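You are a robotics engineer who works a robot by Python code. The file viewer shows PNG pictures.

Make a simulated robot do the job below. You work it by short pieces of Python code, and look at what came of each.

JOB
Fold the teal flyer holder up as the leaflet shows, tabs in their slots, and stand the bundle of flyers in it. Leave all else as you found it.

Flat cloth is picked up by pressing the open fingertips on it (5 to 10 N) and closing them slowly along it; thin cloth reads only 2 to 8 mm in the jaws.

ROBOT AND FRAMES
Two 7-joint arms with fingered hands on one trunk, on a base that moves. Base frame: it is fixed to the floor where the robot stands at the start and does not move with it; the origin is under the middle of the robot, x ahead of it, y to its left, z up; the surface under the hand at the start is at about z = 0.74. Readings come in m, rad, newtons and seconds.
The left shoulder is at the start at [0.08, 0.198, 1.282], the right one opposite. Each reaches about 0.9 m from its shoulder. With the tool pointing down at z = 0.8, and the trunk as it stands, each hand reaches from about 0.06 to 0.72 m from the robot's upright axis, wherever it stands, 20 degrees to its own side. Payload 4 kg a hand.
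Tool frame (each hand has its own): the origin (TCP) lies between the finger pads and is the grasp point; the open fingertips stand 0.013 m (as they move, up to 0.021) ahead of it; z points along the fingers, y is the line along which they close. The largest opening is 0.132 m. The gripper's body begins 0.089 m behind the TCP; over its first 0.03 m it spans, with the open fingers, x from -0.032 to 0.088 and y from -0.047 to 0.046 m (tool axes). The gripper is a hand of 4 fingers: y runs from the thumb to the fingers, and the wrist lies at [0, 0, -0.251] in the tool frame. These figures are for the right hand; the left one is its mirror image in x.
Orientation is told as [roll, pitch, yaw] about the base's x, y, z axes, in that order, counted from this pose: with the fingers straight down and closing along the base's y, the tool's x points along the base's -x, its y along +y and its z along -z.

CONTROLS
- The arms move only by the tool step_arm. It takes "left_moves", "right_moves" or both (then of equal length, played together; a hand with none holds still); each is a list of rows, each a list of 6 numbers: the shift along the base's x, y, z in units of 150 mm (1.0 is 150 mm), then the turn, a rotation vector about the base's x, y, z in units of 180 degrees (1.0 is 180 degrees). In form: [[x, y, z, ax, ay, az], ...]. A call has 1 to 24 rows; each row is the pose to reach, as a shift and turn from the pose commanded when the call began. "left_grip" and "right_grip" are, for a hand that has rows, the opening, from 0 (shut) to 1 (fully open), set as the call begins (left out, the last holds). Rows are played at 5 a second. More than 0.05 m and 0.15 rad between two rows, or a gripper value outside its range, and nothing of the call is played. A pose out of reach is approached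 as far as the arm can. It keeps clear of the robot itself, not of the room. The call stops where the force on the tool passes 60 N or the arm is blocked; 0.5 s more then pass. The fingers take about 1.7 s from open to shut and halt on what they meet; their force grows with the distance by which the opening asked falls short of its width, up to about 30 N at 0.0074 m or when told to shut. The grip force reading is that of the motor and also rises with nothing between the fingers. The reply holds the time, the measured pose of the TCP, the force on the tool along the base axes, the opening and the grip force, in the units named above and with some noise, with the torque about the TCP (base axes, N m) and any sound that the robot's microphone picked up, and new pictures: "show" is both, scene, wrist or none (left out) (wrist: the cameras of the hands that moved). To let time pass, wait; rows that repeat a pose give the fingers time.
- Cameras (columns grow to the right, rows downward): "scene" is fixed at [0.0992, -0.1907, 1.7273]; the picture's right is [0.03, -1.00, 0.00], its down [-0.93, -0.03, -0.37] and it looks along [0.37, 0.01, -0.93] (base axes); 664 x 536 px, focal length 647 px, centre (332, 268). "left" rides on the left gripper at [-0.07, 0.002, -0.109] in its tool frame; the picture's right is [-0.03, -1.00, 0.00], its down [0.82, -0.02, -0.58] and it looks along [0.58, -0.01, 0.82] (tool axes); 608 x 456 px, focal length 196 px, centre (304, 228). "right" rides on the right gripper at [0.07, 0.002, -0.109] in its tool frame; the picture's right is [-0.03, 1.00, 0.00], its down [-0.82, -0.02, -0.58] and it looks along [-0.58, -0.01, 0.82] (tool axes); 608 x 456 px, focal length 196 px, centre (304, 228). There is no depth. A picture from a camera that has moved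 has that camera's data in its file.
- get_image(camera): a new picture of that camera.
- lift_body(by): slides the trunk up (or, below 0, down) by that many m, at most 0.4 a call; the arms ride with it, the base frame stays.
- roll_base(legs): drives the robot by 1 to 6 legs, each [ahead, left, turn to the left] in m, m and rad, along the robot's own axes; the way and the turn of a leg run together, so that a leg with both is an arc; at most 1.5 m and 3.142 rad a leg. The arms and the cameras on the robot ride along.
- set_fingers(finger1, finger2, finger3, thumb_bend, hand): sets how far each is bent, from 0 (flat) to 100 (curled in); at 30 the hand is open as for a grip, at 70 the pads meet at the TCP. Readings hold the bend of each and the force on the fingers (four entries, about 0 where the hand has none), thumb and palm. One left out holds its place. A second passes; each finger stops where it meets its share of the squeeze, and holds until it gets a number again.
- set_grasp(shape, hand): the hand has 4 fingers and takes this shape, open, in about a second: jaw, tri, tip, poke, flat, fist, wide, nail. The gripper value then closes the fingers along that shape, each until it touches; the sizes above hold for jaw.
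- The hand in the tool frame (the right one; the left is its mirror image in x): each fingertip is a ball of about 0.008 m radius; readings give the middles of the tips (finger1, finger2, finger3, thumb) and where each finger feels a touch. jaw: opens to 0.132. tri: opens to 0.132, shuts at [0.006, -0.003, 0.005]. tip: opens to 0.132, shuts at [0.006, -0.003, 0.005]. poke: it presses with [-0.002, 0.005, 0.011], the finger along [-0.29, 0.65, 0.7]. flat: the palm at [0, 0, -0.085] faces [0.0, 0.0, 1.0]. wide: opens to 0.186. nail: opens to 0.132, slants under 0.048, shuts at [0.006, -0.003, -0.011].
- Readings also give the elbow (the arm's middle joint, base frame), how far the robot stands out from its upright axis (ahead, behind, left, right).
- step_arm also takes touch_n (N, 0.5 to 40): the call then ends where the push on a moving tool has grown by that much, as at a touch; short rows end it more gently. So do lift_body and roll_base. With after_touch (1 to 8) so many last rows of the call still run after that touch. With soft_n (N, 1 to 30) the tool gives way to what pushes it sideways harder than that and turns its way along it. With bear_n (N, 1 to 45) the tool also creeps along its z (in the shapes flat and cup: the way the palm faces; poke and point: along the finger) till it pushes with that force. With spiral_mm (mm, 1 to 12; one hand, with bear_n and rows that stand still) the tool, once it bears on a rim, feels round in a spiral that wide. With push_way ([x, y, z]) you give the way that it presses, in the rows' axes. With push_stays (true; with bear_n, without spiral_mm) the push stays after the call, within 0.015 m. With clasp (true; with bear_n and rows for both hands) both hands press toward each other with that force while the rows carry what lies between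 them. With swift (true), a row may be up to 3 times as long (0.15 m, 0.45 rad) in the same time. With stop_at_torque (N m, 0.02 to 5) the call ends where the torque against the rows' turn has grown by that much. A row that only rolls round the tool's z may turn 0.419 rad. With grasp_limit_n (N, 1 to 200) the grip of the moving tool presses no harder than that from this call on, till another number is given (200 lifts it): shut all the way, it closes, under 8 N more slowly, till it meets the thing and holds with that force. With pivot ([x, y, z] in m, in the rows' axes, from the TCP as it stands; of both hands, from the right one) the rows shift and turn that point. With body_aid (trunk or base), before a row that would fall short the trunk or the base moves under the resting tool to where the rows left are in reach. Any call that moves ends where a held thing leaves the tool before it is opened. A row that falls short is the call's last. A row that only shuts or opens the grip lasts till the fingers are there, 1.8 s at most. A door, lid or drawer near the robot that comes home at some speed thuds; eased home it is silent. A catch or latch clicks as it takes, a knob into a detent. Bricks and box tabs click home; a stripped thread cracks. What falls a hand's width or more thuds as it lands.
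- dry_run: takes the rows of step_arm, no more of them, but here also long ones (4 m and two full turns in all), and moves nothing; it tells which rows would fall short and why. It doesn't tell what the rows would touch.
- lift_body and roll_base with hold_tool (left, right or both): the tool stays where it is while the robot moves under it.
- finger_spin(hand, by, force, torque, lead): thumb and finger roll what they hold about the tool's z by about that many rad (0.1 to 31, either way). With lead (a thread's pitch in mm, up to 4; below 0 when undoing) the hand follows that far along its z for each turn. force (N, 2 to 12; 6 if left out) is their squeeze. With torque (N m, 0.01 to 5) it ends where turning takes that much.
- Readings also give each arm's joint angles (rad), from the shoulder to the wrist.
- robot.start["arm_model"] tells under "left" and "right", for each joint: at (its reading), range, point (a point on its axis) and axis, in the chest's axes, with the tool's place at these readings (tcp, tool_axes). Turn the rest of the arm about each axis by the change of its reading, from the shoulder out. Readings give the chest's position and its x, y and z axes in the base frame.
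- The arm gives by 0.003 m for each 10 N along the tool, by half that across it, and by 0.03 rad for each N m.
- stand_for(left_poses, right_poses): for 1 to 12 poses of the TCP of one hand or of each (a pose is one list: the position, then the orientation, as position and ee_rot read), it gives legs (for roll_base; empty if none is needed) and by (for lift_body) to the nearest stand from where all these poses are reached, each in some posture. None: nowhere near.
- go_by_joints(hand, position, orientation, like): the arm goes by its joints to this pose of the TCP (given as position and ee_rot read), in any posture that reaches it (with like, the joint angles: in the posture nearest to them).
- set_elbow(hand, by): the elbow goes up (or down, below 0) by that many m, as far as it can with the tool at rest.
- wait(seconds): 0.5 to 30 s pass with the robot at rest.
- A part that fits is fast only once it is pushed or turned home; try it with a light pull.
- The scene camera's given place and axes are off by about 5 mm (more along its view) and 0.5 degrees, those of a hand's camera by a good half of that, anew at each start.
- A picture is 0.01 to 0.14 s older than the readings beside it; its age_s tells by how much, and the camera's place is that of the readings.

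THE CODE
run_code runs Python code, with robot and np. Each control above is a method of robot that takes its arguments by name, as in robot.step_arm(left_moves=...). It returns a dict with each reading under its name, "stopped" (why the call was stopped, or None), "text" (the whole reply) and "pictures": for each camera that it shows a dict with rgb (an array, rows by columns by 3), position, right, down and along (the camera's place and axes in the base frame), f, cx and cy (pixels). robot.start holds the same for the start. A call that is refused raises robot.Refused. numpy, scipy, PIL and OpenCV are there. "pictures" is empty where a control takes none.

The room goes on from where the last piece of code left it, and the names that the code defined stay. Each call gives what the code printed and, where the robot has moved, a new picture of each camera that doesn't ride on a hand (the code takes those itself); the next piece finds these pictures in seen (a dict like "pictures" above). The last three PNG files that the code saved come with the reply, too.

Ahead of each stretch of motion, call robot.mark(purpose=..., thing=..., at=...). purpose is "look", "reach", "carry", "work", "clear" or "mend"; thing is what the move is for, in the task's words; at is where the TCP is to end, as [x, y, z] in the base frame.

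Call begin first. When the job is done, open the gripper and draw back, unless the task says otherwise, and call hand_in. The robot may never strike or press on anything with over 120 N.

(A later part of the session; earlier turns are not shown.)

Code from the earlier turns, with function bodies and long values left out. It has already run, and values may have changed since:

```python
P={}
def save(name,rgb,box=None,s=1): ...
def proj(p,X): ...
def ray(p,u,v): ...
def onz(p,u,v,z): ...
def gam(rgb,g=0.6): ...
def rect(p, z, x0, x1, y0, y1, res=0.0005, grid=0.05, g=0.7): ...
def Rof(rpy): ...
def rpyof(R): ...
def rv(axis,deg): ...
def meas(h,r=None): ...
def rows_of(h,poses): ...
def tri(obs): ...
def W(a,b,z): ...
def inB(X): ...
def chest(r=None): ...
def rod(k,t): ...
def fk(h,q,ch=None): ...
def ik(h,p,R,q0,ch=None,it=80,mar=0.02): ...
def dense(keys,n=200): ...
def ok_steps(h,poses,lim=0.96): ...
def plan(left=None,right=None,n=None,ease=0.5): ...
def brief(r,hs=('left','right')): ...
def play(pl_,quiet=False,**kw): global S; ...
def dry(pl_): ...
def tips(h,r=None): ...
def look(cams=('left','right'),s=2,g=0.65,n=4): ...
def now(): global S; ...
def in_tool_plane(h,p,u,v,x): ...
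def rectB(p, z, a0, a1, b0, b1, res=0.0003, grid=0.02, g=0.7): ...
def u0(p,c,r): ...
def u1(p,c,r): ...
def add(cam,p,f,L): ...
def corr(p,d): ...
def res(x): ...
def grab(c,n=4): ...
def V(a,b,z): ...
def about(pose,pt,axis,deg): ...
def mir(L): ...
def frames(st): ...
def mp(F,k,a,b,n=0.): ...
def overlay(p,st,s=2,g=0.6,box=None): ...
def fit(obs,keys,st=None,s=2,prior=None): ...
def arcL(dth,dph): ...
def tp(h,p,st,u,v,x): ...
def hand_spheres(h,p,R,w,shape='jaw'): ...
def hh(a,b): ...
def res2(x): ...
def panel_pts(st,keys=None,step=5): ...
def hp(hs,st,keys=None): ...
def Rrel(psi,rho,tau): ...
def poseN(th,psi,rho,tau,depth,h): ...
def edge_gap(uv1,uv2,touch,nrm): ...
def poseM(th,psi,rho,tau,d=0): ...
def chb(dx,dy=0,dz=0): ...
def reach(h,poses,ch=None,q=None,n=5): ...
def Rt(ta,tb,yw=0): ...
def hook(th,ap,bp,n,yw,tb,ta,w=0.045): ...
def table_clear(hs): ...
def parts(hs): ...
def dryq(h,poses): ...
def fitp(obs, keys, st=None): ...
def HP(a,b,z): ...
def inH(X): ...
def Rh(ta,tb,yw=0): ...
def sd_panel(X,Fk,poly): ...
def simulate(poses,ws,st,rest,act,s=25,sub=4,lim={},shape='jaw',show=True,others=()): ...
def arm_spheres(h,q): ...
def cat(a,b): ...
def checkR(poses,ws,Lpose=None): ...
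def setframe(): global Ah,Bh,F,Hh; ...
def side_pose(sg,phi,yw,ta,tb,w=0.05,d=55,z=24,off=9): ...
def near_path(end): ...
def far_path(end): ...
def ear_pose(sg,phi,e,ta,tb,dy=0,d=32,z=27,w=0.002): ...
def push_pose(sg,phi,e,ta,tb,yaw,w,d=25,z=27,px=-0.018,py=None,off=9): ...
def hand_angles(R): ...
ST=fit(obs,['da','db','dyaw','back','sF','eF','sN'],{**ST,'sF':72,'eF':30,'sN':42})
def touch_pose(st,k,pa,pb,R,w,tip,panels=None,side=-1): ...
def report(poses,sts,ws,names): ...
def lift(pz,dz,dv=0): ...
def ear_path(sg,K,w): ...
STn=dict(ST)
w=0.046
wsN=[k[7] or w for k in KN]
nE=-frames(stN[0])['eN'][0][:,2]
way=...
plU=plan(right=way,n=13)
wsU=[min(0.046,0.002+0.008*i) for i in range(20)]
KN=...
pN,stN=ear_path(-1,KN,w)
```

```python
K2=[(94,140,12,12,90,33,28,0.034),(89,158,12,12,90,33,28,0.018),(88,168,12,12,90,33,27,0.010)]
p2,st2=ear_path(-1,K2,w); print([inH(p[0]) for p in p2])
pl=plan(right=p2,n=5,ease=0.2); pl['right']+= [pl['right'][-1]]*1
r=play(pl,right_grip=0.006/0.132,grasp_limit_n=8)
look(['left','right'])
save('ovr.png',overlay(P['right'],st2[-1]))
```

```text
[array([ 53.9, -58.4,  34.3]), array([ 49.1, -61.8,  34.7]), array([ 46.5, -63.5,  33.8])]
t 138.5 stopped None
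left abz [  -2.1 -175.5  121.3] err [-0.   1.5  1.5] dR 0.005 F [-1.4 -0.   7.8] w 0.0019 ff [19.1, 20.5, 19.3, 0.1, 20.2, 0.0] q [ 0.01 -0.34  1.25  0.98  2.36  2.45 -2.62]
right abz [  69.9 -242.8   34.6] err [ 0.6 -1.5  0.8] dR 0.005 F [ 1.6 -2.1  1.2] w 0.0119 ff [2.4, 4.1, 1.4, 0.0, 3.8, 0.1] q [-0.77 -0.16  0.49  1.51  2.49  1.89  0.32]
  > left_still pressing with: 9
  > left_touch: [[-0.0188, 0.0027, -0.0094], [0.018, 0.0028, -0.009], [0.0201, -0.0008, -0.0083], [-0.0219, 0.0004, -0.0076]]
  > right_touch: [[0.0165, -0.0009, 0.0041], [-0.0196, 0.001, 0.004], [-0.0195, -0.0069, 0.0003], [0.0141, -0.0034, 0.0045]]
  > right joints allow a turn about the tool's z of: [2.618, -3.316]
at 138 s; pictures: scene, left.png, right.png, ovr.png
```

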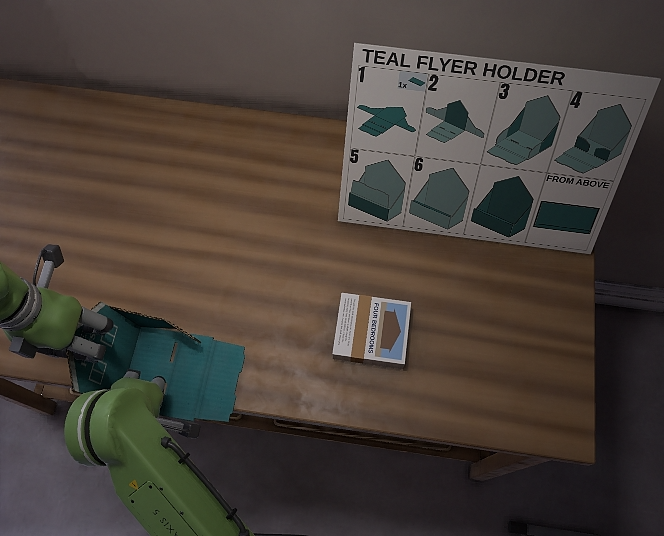

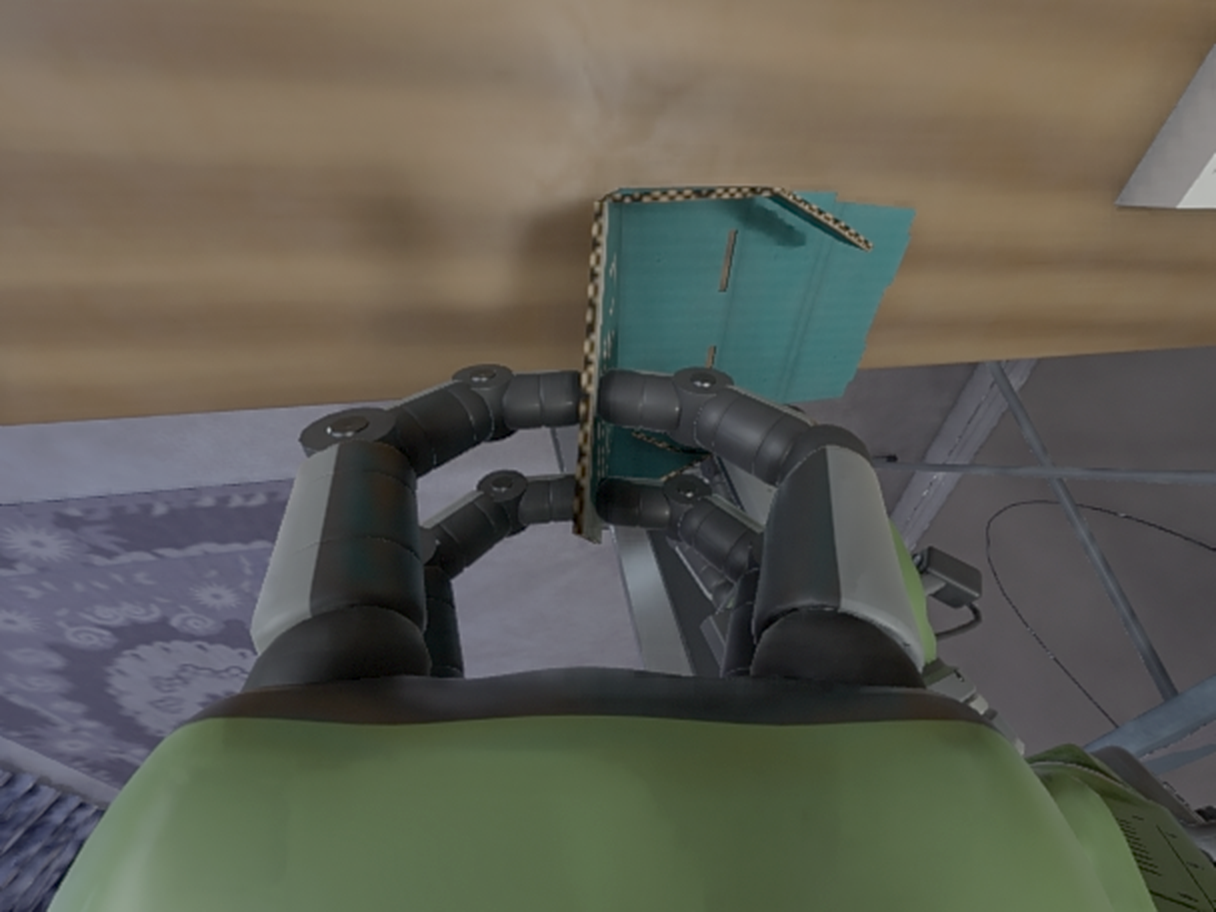

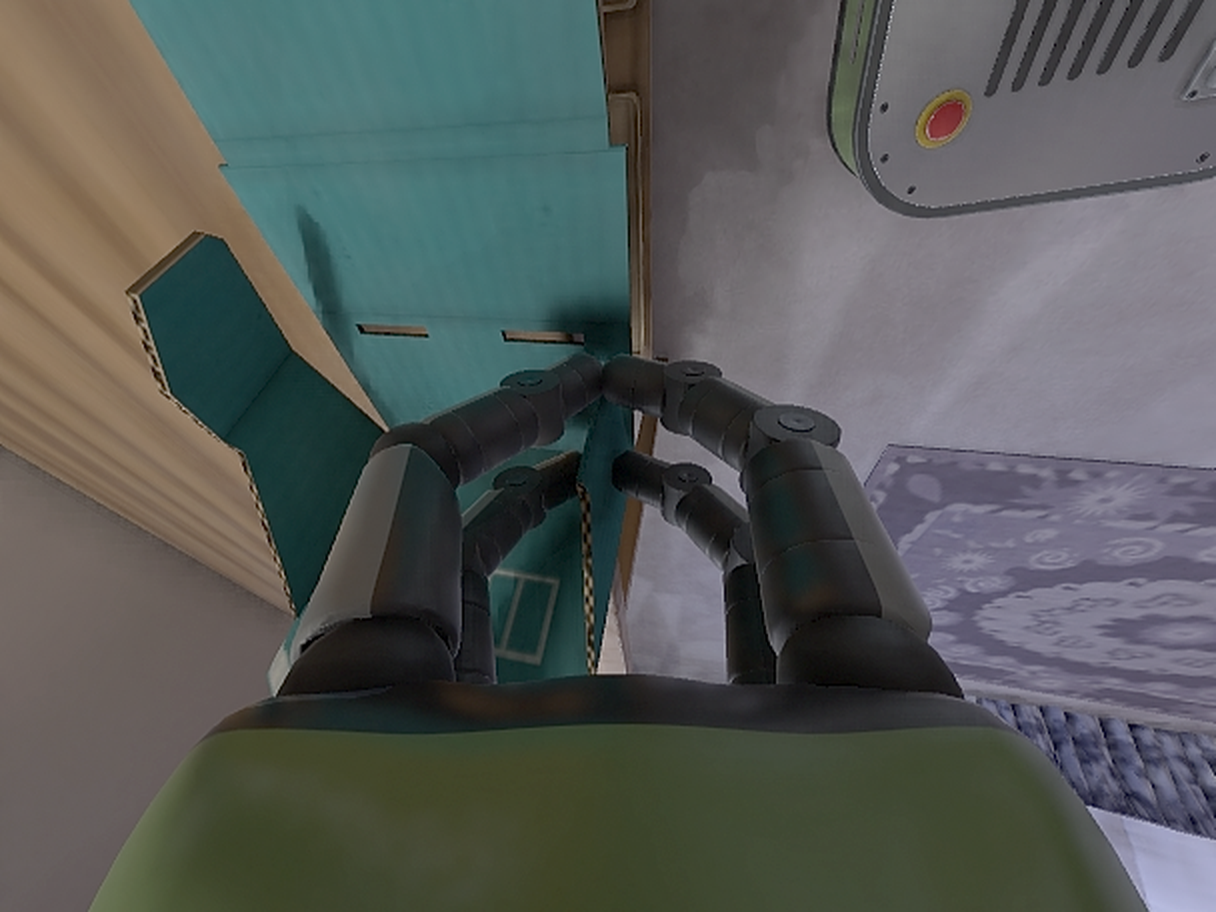

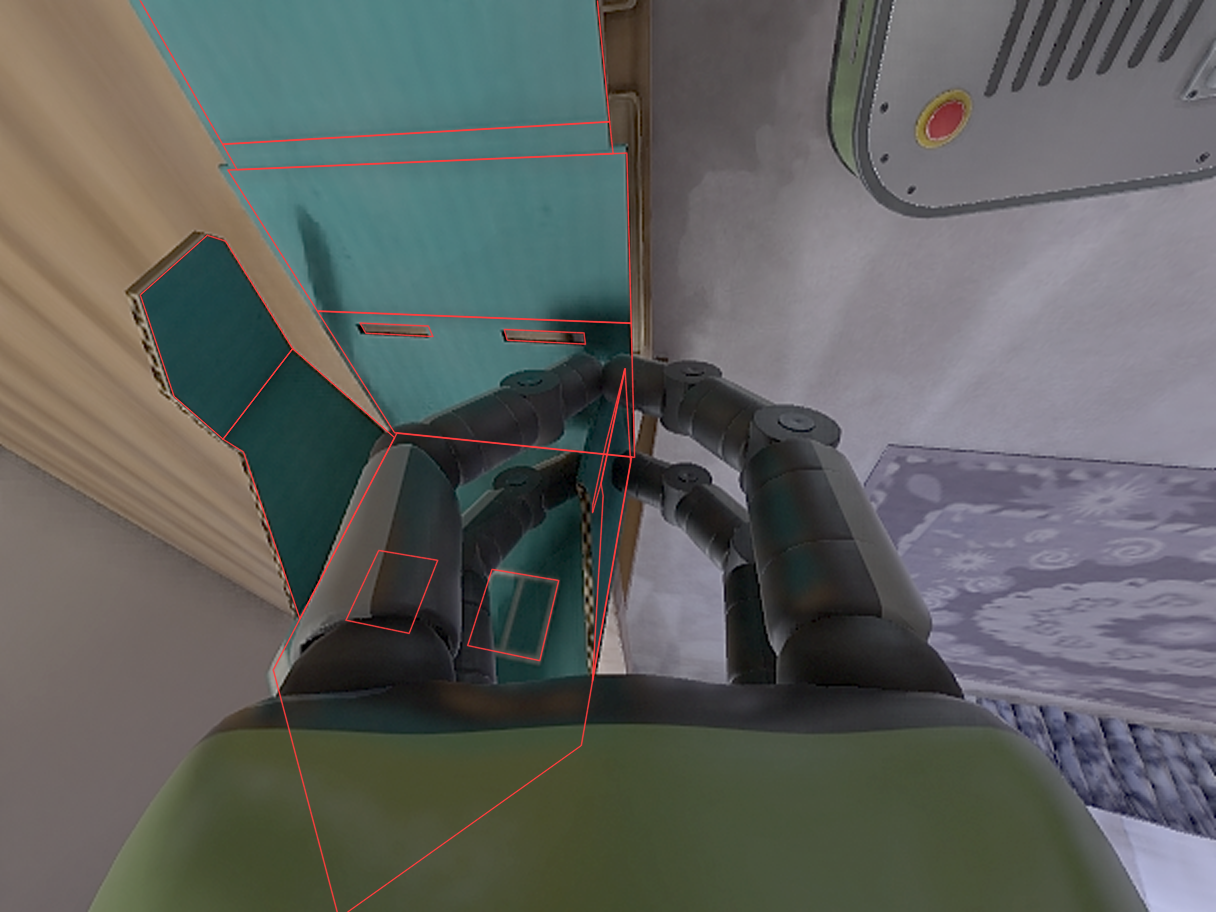

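```python
print(fit([('left','eN',-32.5,-182.5,630,434),('left','sN',-46,-129.8,708,458),('right','sN',-46,-129.8,582,484)],['sN','eN'],{**ST,'sN':92,'eN':165})['eN'])
ST.update(eN=84.,db=-175.6); setframe(); STn=dict(ST)
KP=[(88,26,-6,9,16),(90,50,2,10,17),(91,75,10,13,18),(91,98,17,17,19),(90,118,22,20,20)]
eP=[ear_pose(1,ph,e,ta,tb,dy,d=34,z=27) for ph,e,dy,ta,tb in KP]
report([e[0] for e in eP],[e[1] for e in eP],[0.003]*9,['sN','eN','back','sF','eF','floor','front']); checkR([e[0] for e in eP],[0.003]*9)
g0=eP[0][0]; print(hand_angles(g0[1]),hand_angles(eP[-1][0][1]))
way=[(HP(56,-56,37),Rh(12,12,90)),(HP(76,-46,52),Rh(11,13,88)),(HP(96,-32,86),Rh(10,14,82)),(HP(112,8,92),Rh(9,15,70)),lift(g0,0.033),g0]
plU=plan(right=way,n=14); print(len(plU['right']))
wsU=[min(0.036,0.012+0.008*i) for i in range(20)]
report(plU['right'],[STn]*20,wsU,['sN','eN','eF']); checkR(plU['right'],wsU)
```

```text
{'sN': 92.5, 'eN': 174.7} res [-0.4 -0.1  5.9 -1.3  0.6 -1.4]
174.69542180817888
[103.5  42.6  49.4] {'eF': (0, 27, -27, 165)} low 28
[90.8 23.9 46.2] {'eN': (11, 37), 'eF': (0, 27, -26, 164)} low 25
[72.6 12.9 42.3] {'eN': (-8, 38, -30, -183), 'eF': (0, 27, -24, 162)} low 20
[54.5 11.  39.4] {'eN': (1, 53, -14, -192), 'eF': (-1, 13, -31, 166), 'floor': (16, 55), 'front': (17, 55)} low 16
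[39.8 15.6 38. ] {'eN': (-7, 50, -24, -186), 'back': (18, 37), 'eF': (-2, 12, -38, 168), 'floor': (15, 55)} low 15
(clear,q5,q7,err) [(54, 2.5, 0.6, 0), (44, 2.49, 1.0, 0), (32, 2.54, 1.4, 0), (25, 2.61, 1.7, 0), (17, 2.67, 2.0, 0)]
[ 9. 16. 60.] [20. 20. -6.]
14
[ 54.3 -57.2  36.3] {'sN': (-5, 13, -22, -106), 'eN': (-2, 55, -12, -155)} low 15
[ 64.8 -51.4  42.1] {'sN': (-7, 13, -25, -117), 'eN': (0, 24, -47, -170)} low 20
[ 76.3 -45.8  52.4] {'sN': (-8, 13, -31, -129), 'eN': (-8, 13, -31, -131)} low 29
[ 86.3 -39.9  69.4] {'sN': (3, 13), 'eN': (2, 13, -45, -135)} low 46
[ 94.9 -33.2  85.2] {'sN': (20, 13), 'eN': (16, 13)} low 61
[102.3 -23.4  88.7] {} low 65
[109.  -10.3  90.9] {} low 67
[112.2   3.3  91.9] {} low 68
[110.3  16.9  91.5] {} low 68
[106.4  32.2  88.7] {} low 65
[103.8  41.6  84.5] {} low 61
[103.5  42.6  77.3] {'eF': (17, 13)} low 54
[103.5  42.6  62.9] {'eF': (15, 13)} low 39
[103.5  42.6  49.4] {'eF': (17, 27)} low 26
(clear,q5,q7,err) [(38, 2.51, 0.3, 0), (44, 2.5, 0.3, 0), (50, 2.47, 0.2, 0), (57, 2.43, 0.2, 0), (64, 2.39, 0.2, 0), (67, 2.38, 0.2, 0), (70, 2.38, 0.3, 0), (69, 2.38, 0.3, 0), (62, 2.39, 0.4, 0), (57, 2.41, 0.4, 0), (55, 2.43, 0.5, 0), (55, 2.44, 0.5, 0), (57, 2.47, 0.6, 0), (54, 2.5, 0.6, 0)]
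at 138 s; pictures: none, as the robot has not moved
```

```python
KP=[(88,26,-2,9,16),(86,52,10,10,16),(84,78,20,13,16),(83,102,24,17,17),(83,120,26,20,18)]
eP=[ear_pose(1,ph,e,ta,tb,dy,d=33,z=28) for ph,e,dy,ta,tb in KP]
report([e[0] for e in eP],[e[1] for e in eP],[0.003]*9,['sN','eN','back','sF','eF','floor','front']); checkR([e[0] for e in eP],[0.003]*9)
g0=eP[0][0]
way=[(HP(58,-60,37),Rh(12,12,90)),(HP(82,-58,52),Rh(11,13,88)),(HP(100,-46,86),Rh(10,14,82)),(HP(112,2,92),Rh(9,15,72)),lift(g0,0.033),g0]
plU=plan(right=way,n=15)
robot.mark(purpose='reach',thing='far ear of the teal flyer holder',at=list(map(float,g0[0])))
r=play(plU,right_grip=0.030/0.132)
look(['left','right'])
save('ovr.png',overlay(P['right'],STn))
```

```text
[103.   44.1  50.4] {'eF': (0, 13, -27, 162)} low 29
[92.9 32.2 47.7] {'eN': (20, 36), 'eF': (0, 27, -28, 162)} low 27
[77.9 24.7 44. ] {'eN': (-2, 37, -33, -190), 'eF': (0, 13, -30, 166)} low 23
[59.6 21.6 40.7] {'eN': (9, 38), 'eF': (-1, 13, -32, 166), 'floor': (18, 55), 'front': (18, 55)} low 18
[44.9 23.2 39.2] {'eN': (7, 51), 'sF': (19, 13), 'eF': (-2, 12, -39, 168), 'floor': (16, 55)} low 16
(clear,q5,q7,err) [(53, 2.5, 0.5, 0), (47, 2.51, 0.8, 0), (37, 2.57, 1.1, 0), (29, 2.64, 1.5, 0), (21, 2.7, 1.8, 0)]
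t 141.9 stopped None
left abz [  -2.4 -175.3  120.8] err [-0.3  1.7  1. ] dR 0.010 F [-1.8  0.4  8.8] w 0.0018 ff [18.7, 21.4, 18.5, 0.0, 21.9, 0.1] q [ 0.01 -0.35  1.25  0.98  2.36  2.45 -2.61]
right abz [ 129.9 -135.5   49.8] err [-0.1  0.  -0.6] dR 0.006 F [ 0.2  0.9 -0.3] w 0.0299 ff [0.0, 0.1, 0.0, 0.1, 0.1, 0.0] q [-0.52 -0.03  0.46  1.44  2.48  1.88  0.52]
  > left_still pressing with: 9
  > left_touch: [[-0.0193, 0.0028, -0.0108], [0.0176, 0.0027, -0.0085], [0.0197, -0.0002, -0.0082], [-0.0155, -0.0003, -0.0067]]
  > right joints allow a turn about the tool's z of: [2.443, -3.491]
at 142 s; pictures: scene, left.png, right.png, ovr.png
```

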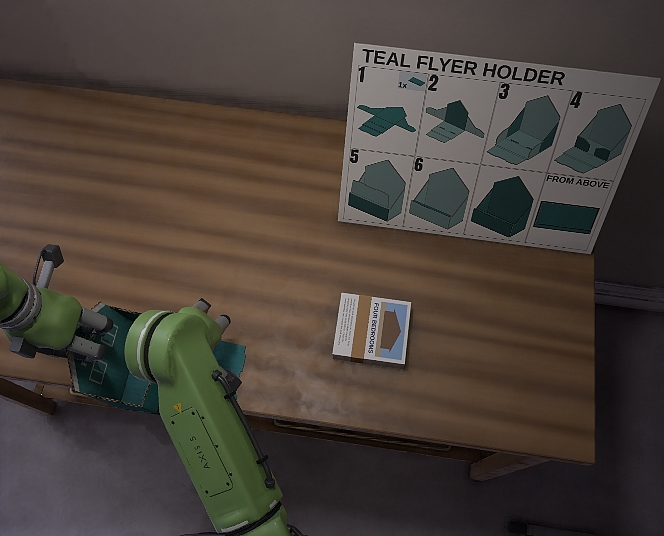

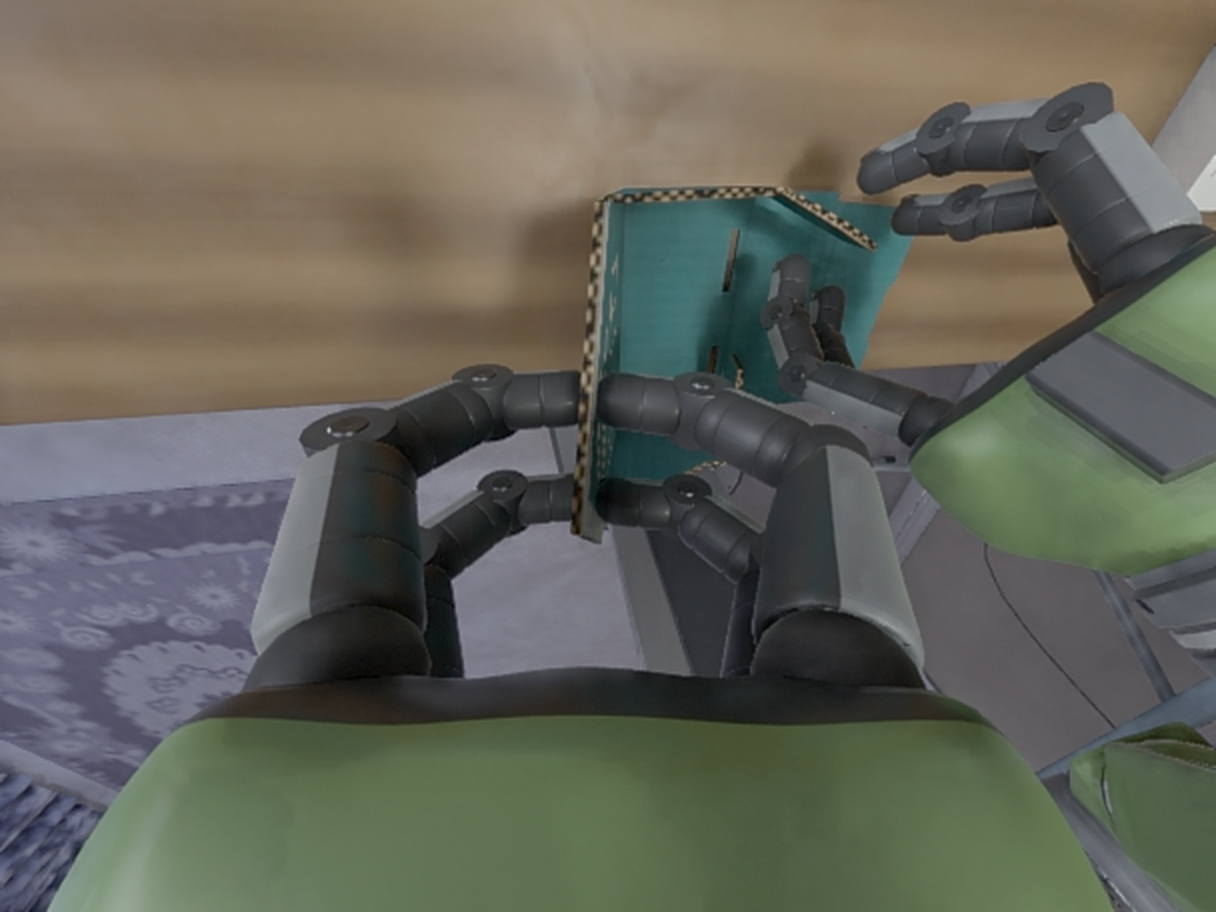

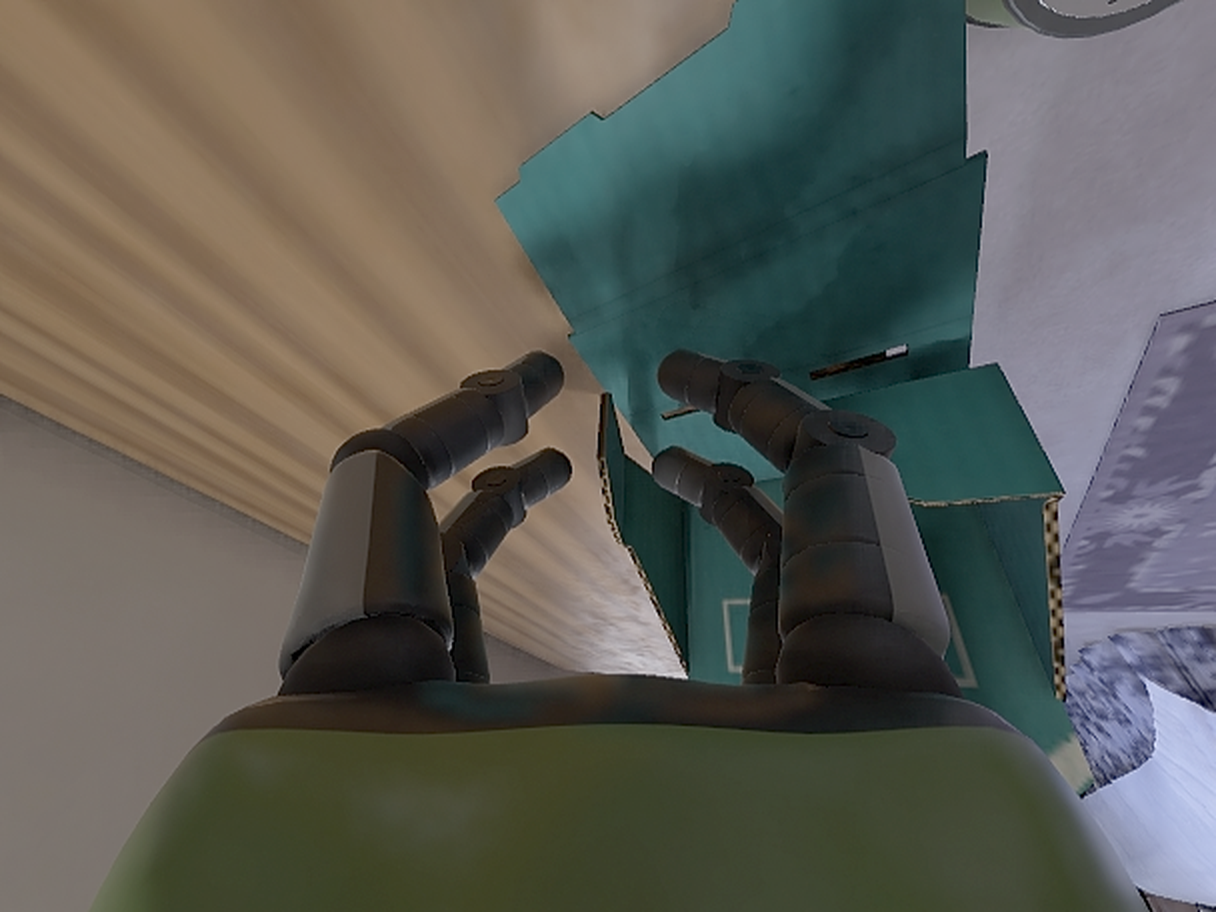

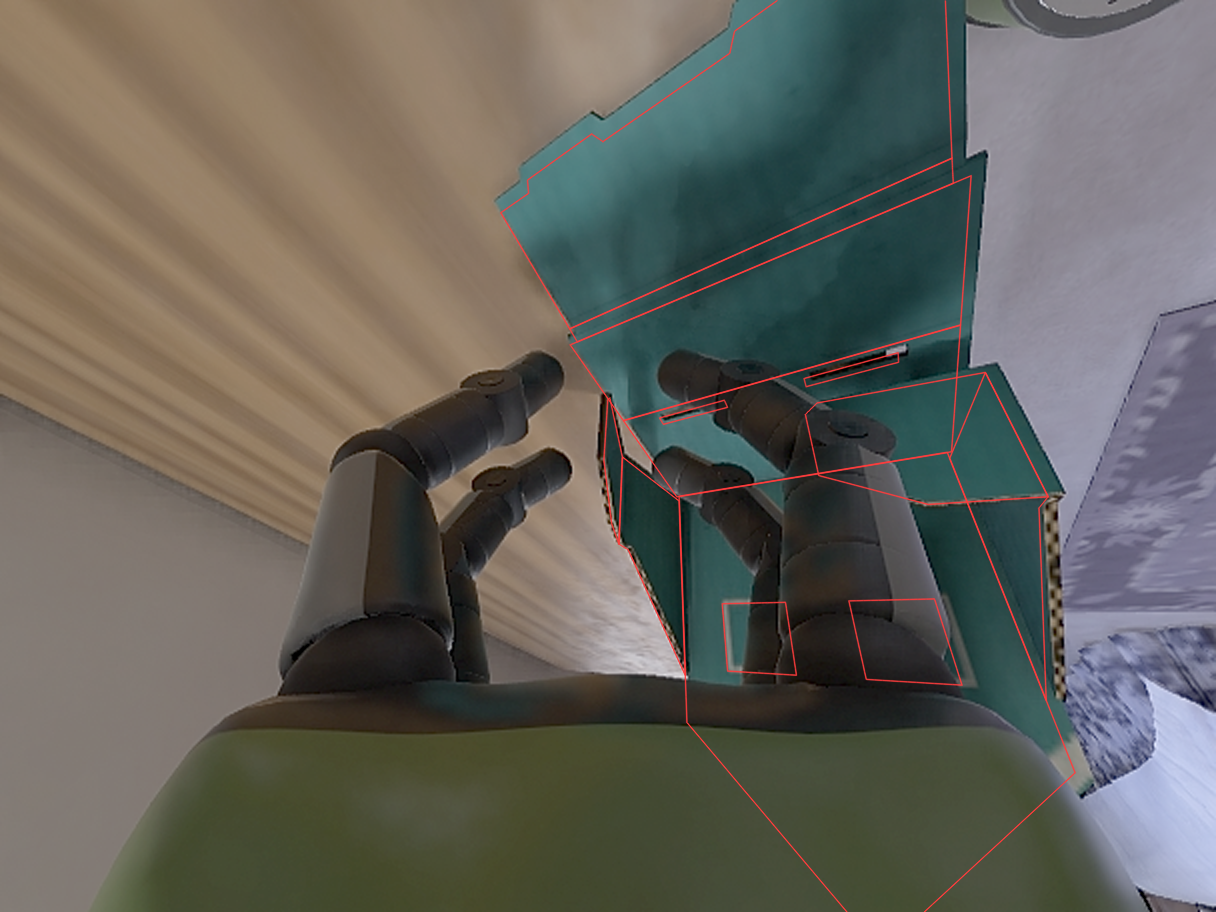

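```python
obs=[('right','front',117.3,65.7,569,335),('right','front',117.3,-65.7,987,151),('right','inner',170,58.3,497,202),('right','floor',62.3,-48,907,349),('right','floor',62.3,48,662,416),('right','sN',-46,-129.8,1056,495),('right','sF',-46,129.8,620,543),
('left','floor',62.3,48,736,231),('left','floor',62.3,16,726,291),('left','front',117.3,65.7,838,193),('left','back',-114,64.2,599,200),('left','sF',-46,129.8,779,189),('left','eF',-32.5,182.5,874,247),('left','eN',-32.5,-182.5,740,372)]
ST=fit(obs,['da','db','dyaw','back','sF','eF','sN','eN'],ST); setframe()
eP=[ear_pose(1,ph,e,ta,tb,dy,d=32,z=28) for ph,e,dy,ta,tb in KP]
robot.mark(purpose='work',thing='far ear of the teal flyer holder',at=list(map(float,eP[-1][0][0])))
r=play({'right':[eP[0][0]]},right_grip=0.0,grasp_limit_n=9)
if not r['stopped'] and r['right_finger forces'][1]>1:
    r=play(plan(right=[e[0] for e in eP[1:]],n=11,ease=0.5))
look(['left','right'])
save('ovr.png',overlay(P['right'],eP[-1][1]))
```

```text
{'da': 28.7, 'db': -178.4, 'dyaw': -1.8, 'back': 75.1, 'sF': 86.8, 'eF': 26.3, 'sN': 89.4, 'eN': 89.5} res [ 0.4  1.3 -2.7  2.3  0.4 -0.5 -0.8 -0.7  0.5 -0.2  0.2  0.4 -0.6  1.2 -0.1 -0.  -0.8  1.   0.1  0.5  0.5  2.1  4.6  0.2  2.8  1.1  0.  -0.6]
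t 142.6 stopped None
left abz [  -2.3 -175.3  120.8] err [-0.2  1.7  1. ] dR 0.010 F [-1.1  0.6  9.1] w 0.0018 ff [18.7, 21.3, 18.4, 0.0, 22.1, 0.0] q [ 0.01 -0.35  1.25  0.98  2.36  2.45 -2.61]
right abz [ 130.5 -138.4   50.2] err [-0.4 -1.3 -2.3] dR 0.003 F [0.  0.7 0.4] w 0.0166 ff [0.1, 0.0, 0.0, 0.0, 0.1, 0.0] q [-0.52 -0.04  0.47  1.44  2.48  1.9   0.51]
  > left_still pressing with: 9
  > left_touch: [[-0.0189, 0.0025, -0.0098], [0.0186, 0.0028, -0.009], [0.0197, -0.0006, -0.0078], [-0.0156, -0.0001, -0.0061]]
  > right joints allow a turn about the tool's z of: [2.443, -3.491]
at 143 s; pictures: scene, left.png, right.png, ovr.png
```

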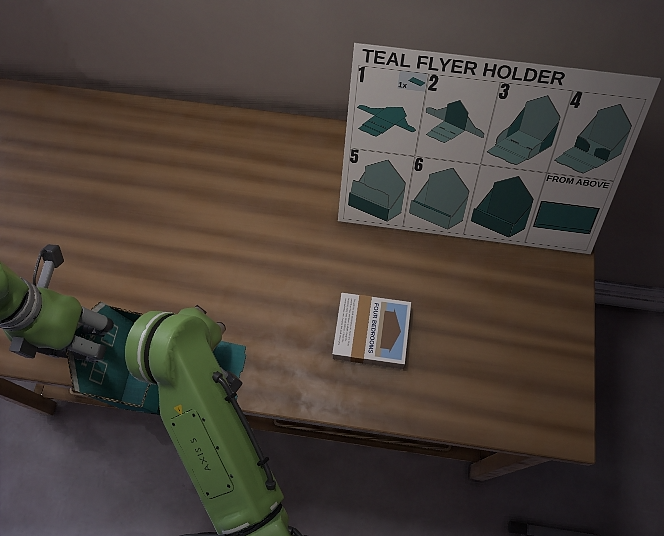

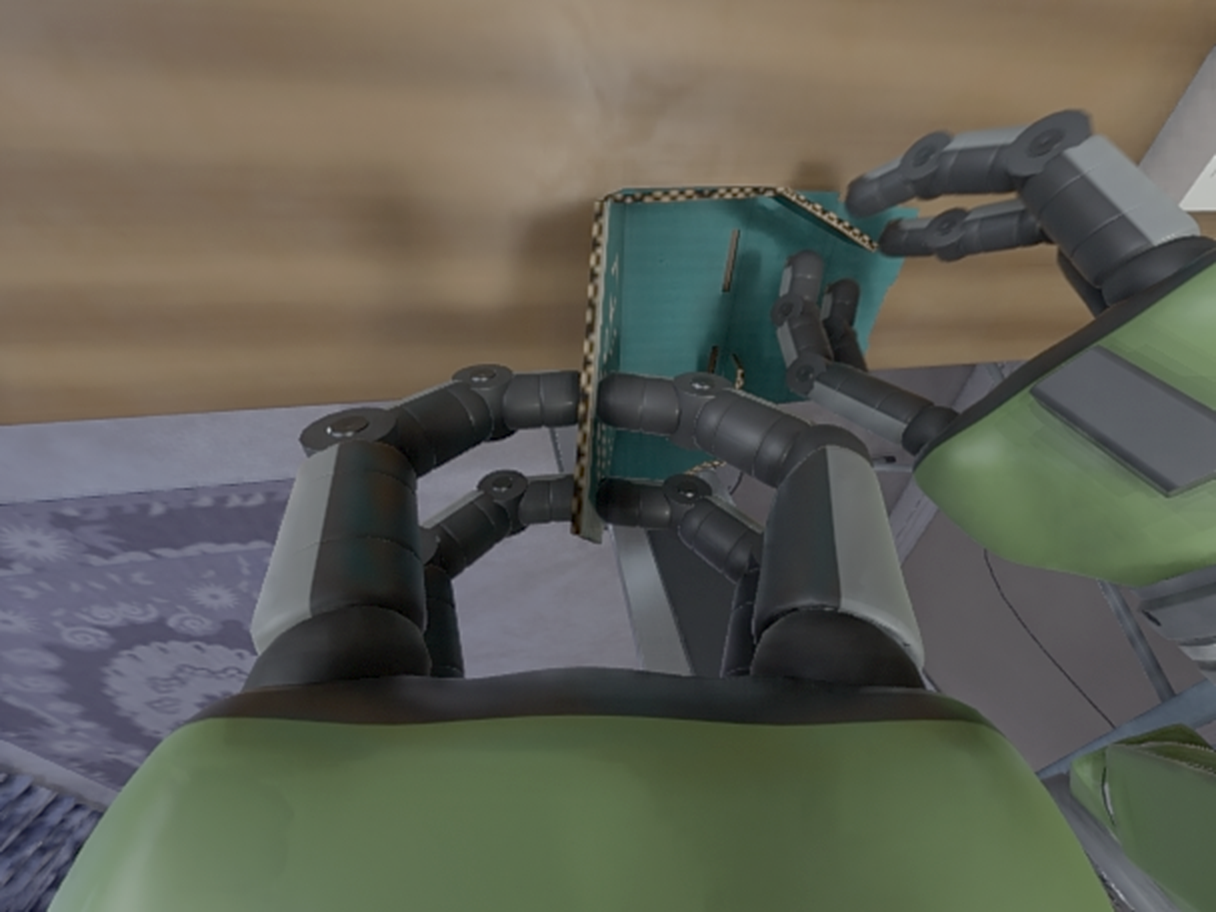

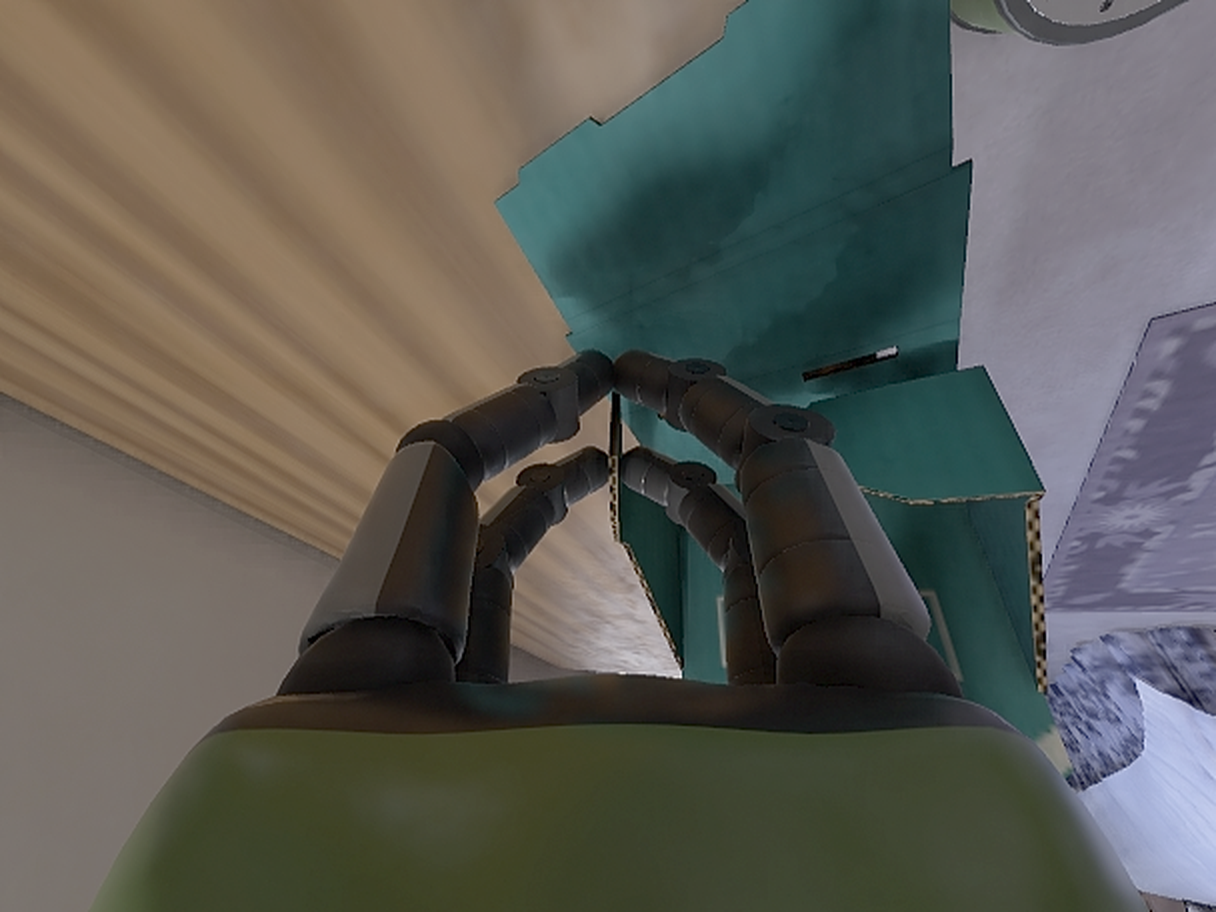

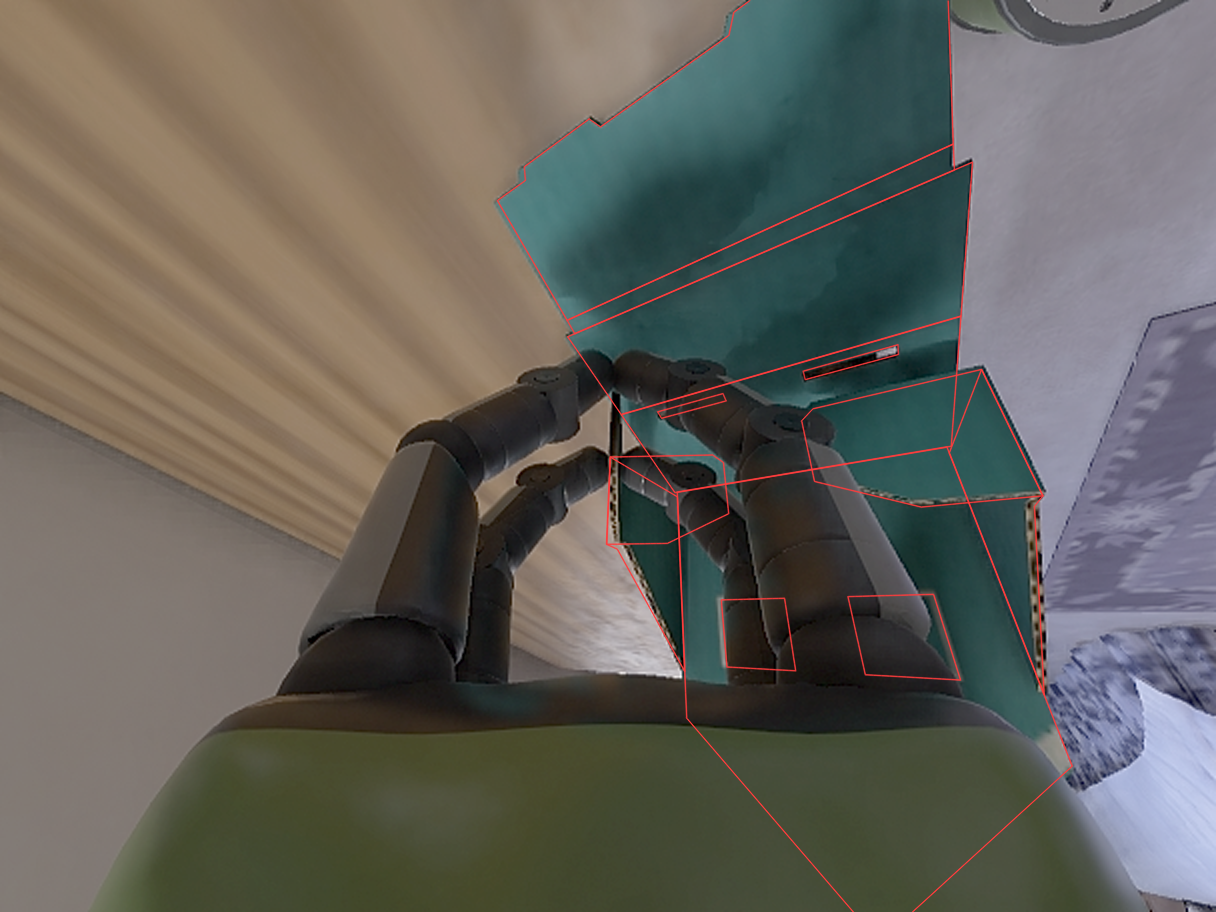

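```python
r=play(plan(right=[e[0] for e in eP[1:]],n=11,ease=0.5))
look(['left','right'])
save('ovr.png',overlay(P['right'],eP[-1][1]))
STn={**ST,'eF':58.}
w=0.046
KF2=[(87,58,10,10,80,39,25,0),(99,72,12,10,84,39,26,0),(102,94,16,11,88,39,28,0),(96,120,19,12,90,39,29,0),(94,140,20,12,90,34,29,0.034),(89,158,21,13,90,33,29,0.018),(88,168,21,13,90,33,29,0.010)]
pF,stF=ear_path(1,KF2,w); wsF=[k[7] or w for k in KF2]
report(pF,stF,wsF,['sF','eF','back','sN','eN','floor','front']); checkR(pF,wsF)
nE=-frames(stF[0])['eF'][0][:,2]
way=[(HP(64,22,50),Rh(17,17,14)),(HP(84,32,82),Rh(14,14,36)),(HP(106,58,94),Rh(11,11,60)),lift(pF[0],0.03,nE*0.011),lift(pF[0],0.001,nE*0.008)]
plU=plan(right=way,n=13); print(len(plU['right']))
wsU=[min(0.046,0.002+0.008*i) for i in range(20)]
report(plU['right'],[STn]*20,wsU,['sF','eN','eF']); checkR(plU['right'],wsU)
```

```text
t 146.2 stopped None
left abz [  -2.7 -177.2  120.4] err [-0.6 -0.3  0.6] dR 0.017 F [-1.  -1.6  9.5] w 0.0019 ff [20.9, 20.2, 20.4, 0.0, 21.1, 0.1] q [ 0.01 -0.34  1.25  0.98  2.36  2.45 -2.6 ]
right abz [  75.8 -155.8   41.4] err [ 2.1 -0.1  1. ] dR 0.014 F [5.4 0.3 1.5] w 0.0 ff [0.0, 11.1, 16.4, 0.0, 0.1, 0.1] q [-0.59 -0.02  0.32  1.53  2.68  1.65  1.81]
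  > left_still pressing with: 9
  > left_touch: [[-0.0199, 0.0039, -0.0089], [0.0175, 0.003, -0.0088], [0.0225, -0.0003, -0.0083], [-0.0129, -0.0005, -0.0066]]
  > right_touch: [-, [-0.0165, 0.0085, 0.0041], [-0.0226, -0.0046, 0.0133], -]
  > right joints allow a turn about the tool's z of: [1.222, -4.712]
[112.8  69.   55.9] {'eF': (0, 10, -38, 180)} low 33
[93.1 44.5 51.9] {'eF': (0, 13, -26, 169), 'eN': (16, 9)} low 29
[74.  39.4 49. ] {'sF': (13, 27), 'eF': (0, 13, -28, 169), 'eN': (3, 9)} low 24
[61.2 49.8 46.6] {'sF': (14, 27), 'eF': (0, 13, -29, 169), 'eN': (11, 9)} low 20
[54.7 55.8 43.4] {'sF': (11, 27), 'eF': (0, 13, -29, 164), 'eN': (20, 8), 'floor': (18, 41), 'front': (18, 41)} low 18
[49.9 59.6 40.6] {'sF': (3, 27), 'eF': (0, 13, -29, 163), 'floor': (16, 41), 'front': (17, 41)} low 16
[46.6 61.3 39. ] {'sF': (0, 55, -13, 133), 'eF': (0, 13, -29, 163), 'floor': (15, 41), 'front': (17, 41)} low 15
(clear,q5,q7,err) [(72, 2.55, 0.1, 0), (52, 2.58, 0.1, 0), (42, 2.67, 0.1, 0), (36, 2.74, 0.1, 0), (32, 2.77, 0.1, 0), (29, 2.8, 0.1, 0), (26, 2.8, 0.2, 0)]
13
[51.6 22.7 43. ] {'sF': (17, 27), 'eN': (10, 54), 'eF': (-10, 24, -29, 164)} low 20
[60.1 21.8 47.3] {'sF': (19, 27), 'eN': (7, 39), 'eF': (-9, 26, -27, 162)} low 24
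[67.7 22.7 54. ] {'eN': (4, 39), 'eF': (-3, 27, -29, 162)} low 30
[74.1 25.3 65.1] {'eN': (8, 41), 'eF': (4, 55)} low 41
[80.  29.2 77.1] {'eN': (17, 41), 'eF': (16, 55)} low 54
[87.  34.4 84.4] {} low 63
[94.4 42.8 89.7] {'eF': (18, 41)} low 70
[101.5  52.4  93.2] {'eF': (19, 13)} low 72
[108.2  60.5  93.9] {'eF': (19, 13)} low 72
[115.4  68.5  92.9] {} low 71
[120.3  74.   90.6] {} low 68
[121.4  75.2  85.5] {} low 63
[119.1  73.6  58.6] {'eF': (8, 10)} low 36
(clear,q5,q7,err) [(28, 2.68, 1.7, 0), (31, 2.65, 1.6, 0), (32, 2.62, 1.4, 0), (31, 2.59, 1.3, 0), (31, 2.55, 1.1, 0), (36, 2.53, 0.9, 0), (43, 2.51, 0.7, 0), (51, 2.49, 0.5, 0), (61, 2.48, 0.4, 0), (72, 2.48, 0.2, 0), (81, 2.49, 0.1, 0), (85, 2.5, 0.0, 0), (80, 2.55, 0.1, 0)]
at 146 s; pictures: scene, left.png, right.png, ovr.png
```

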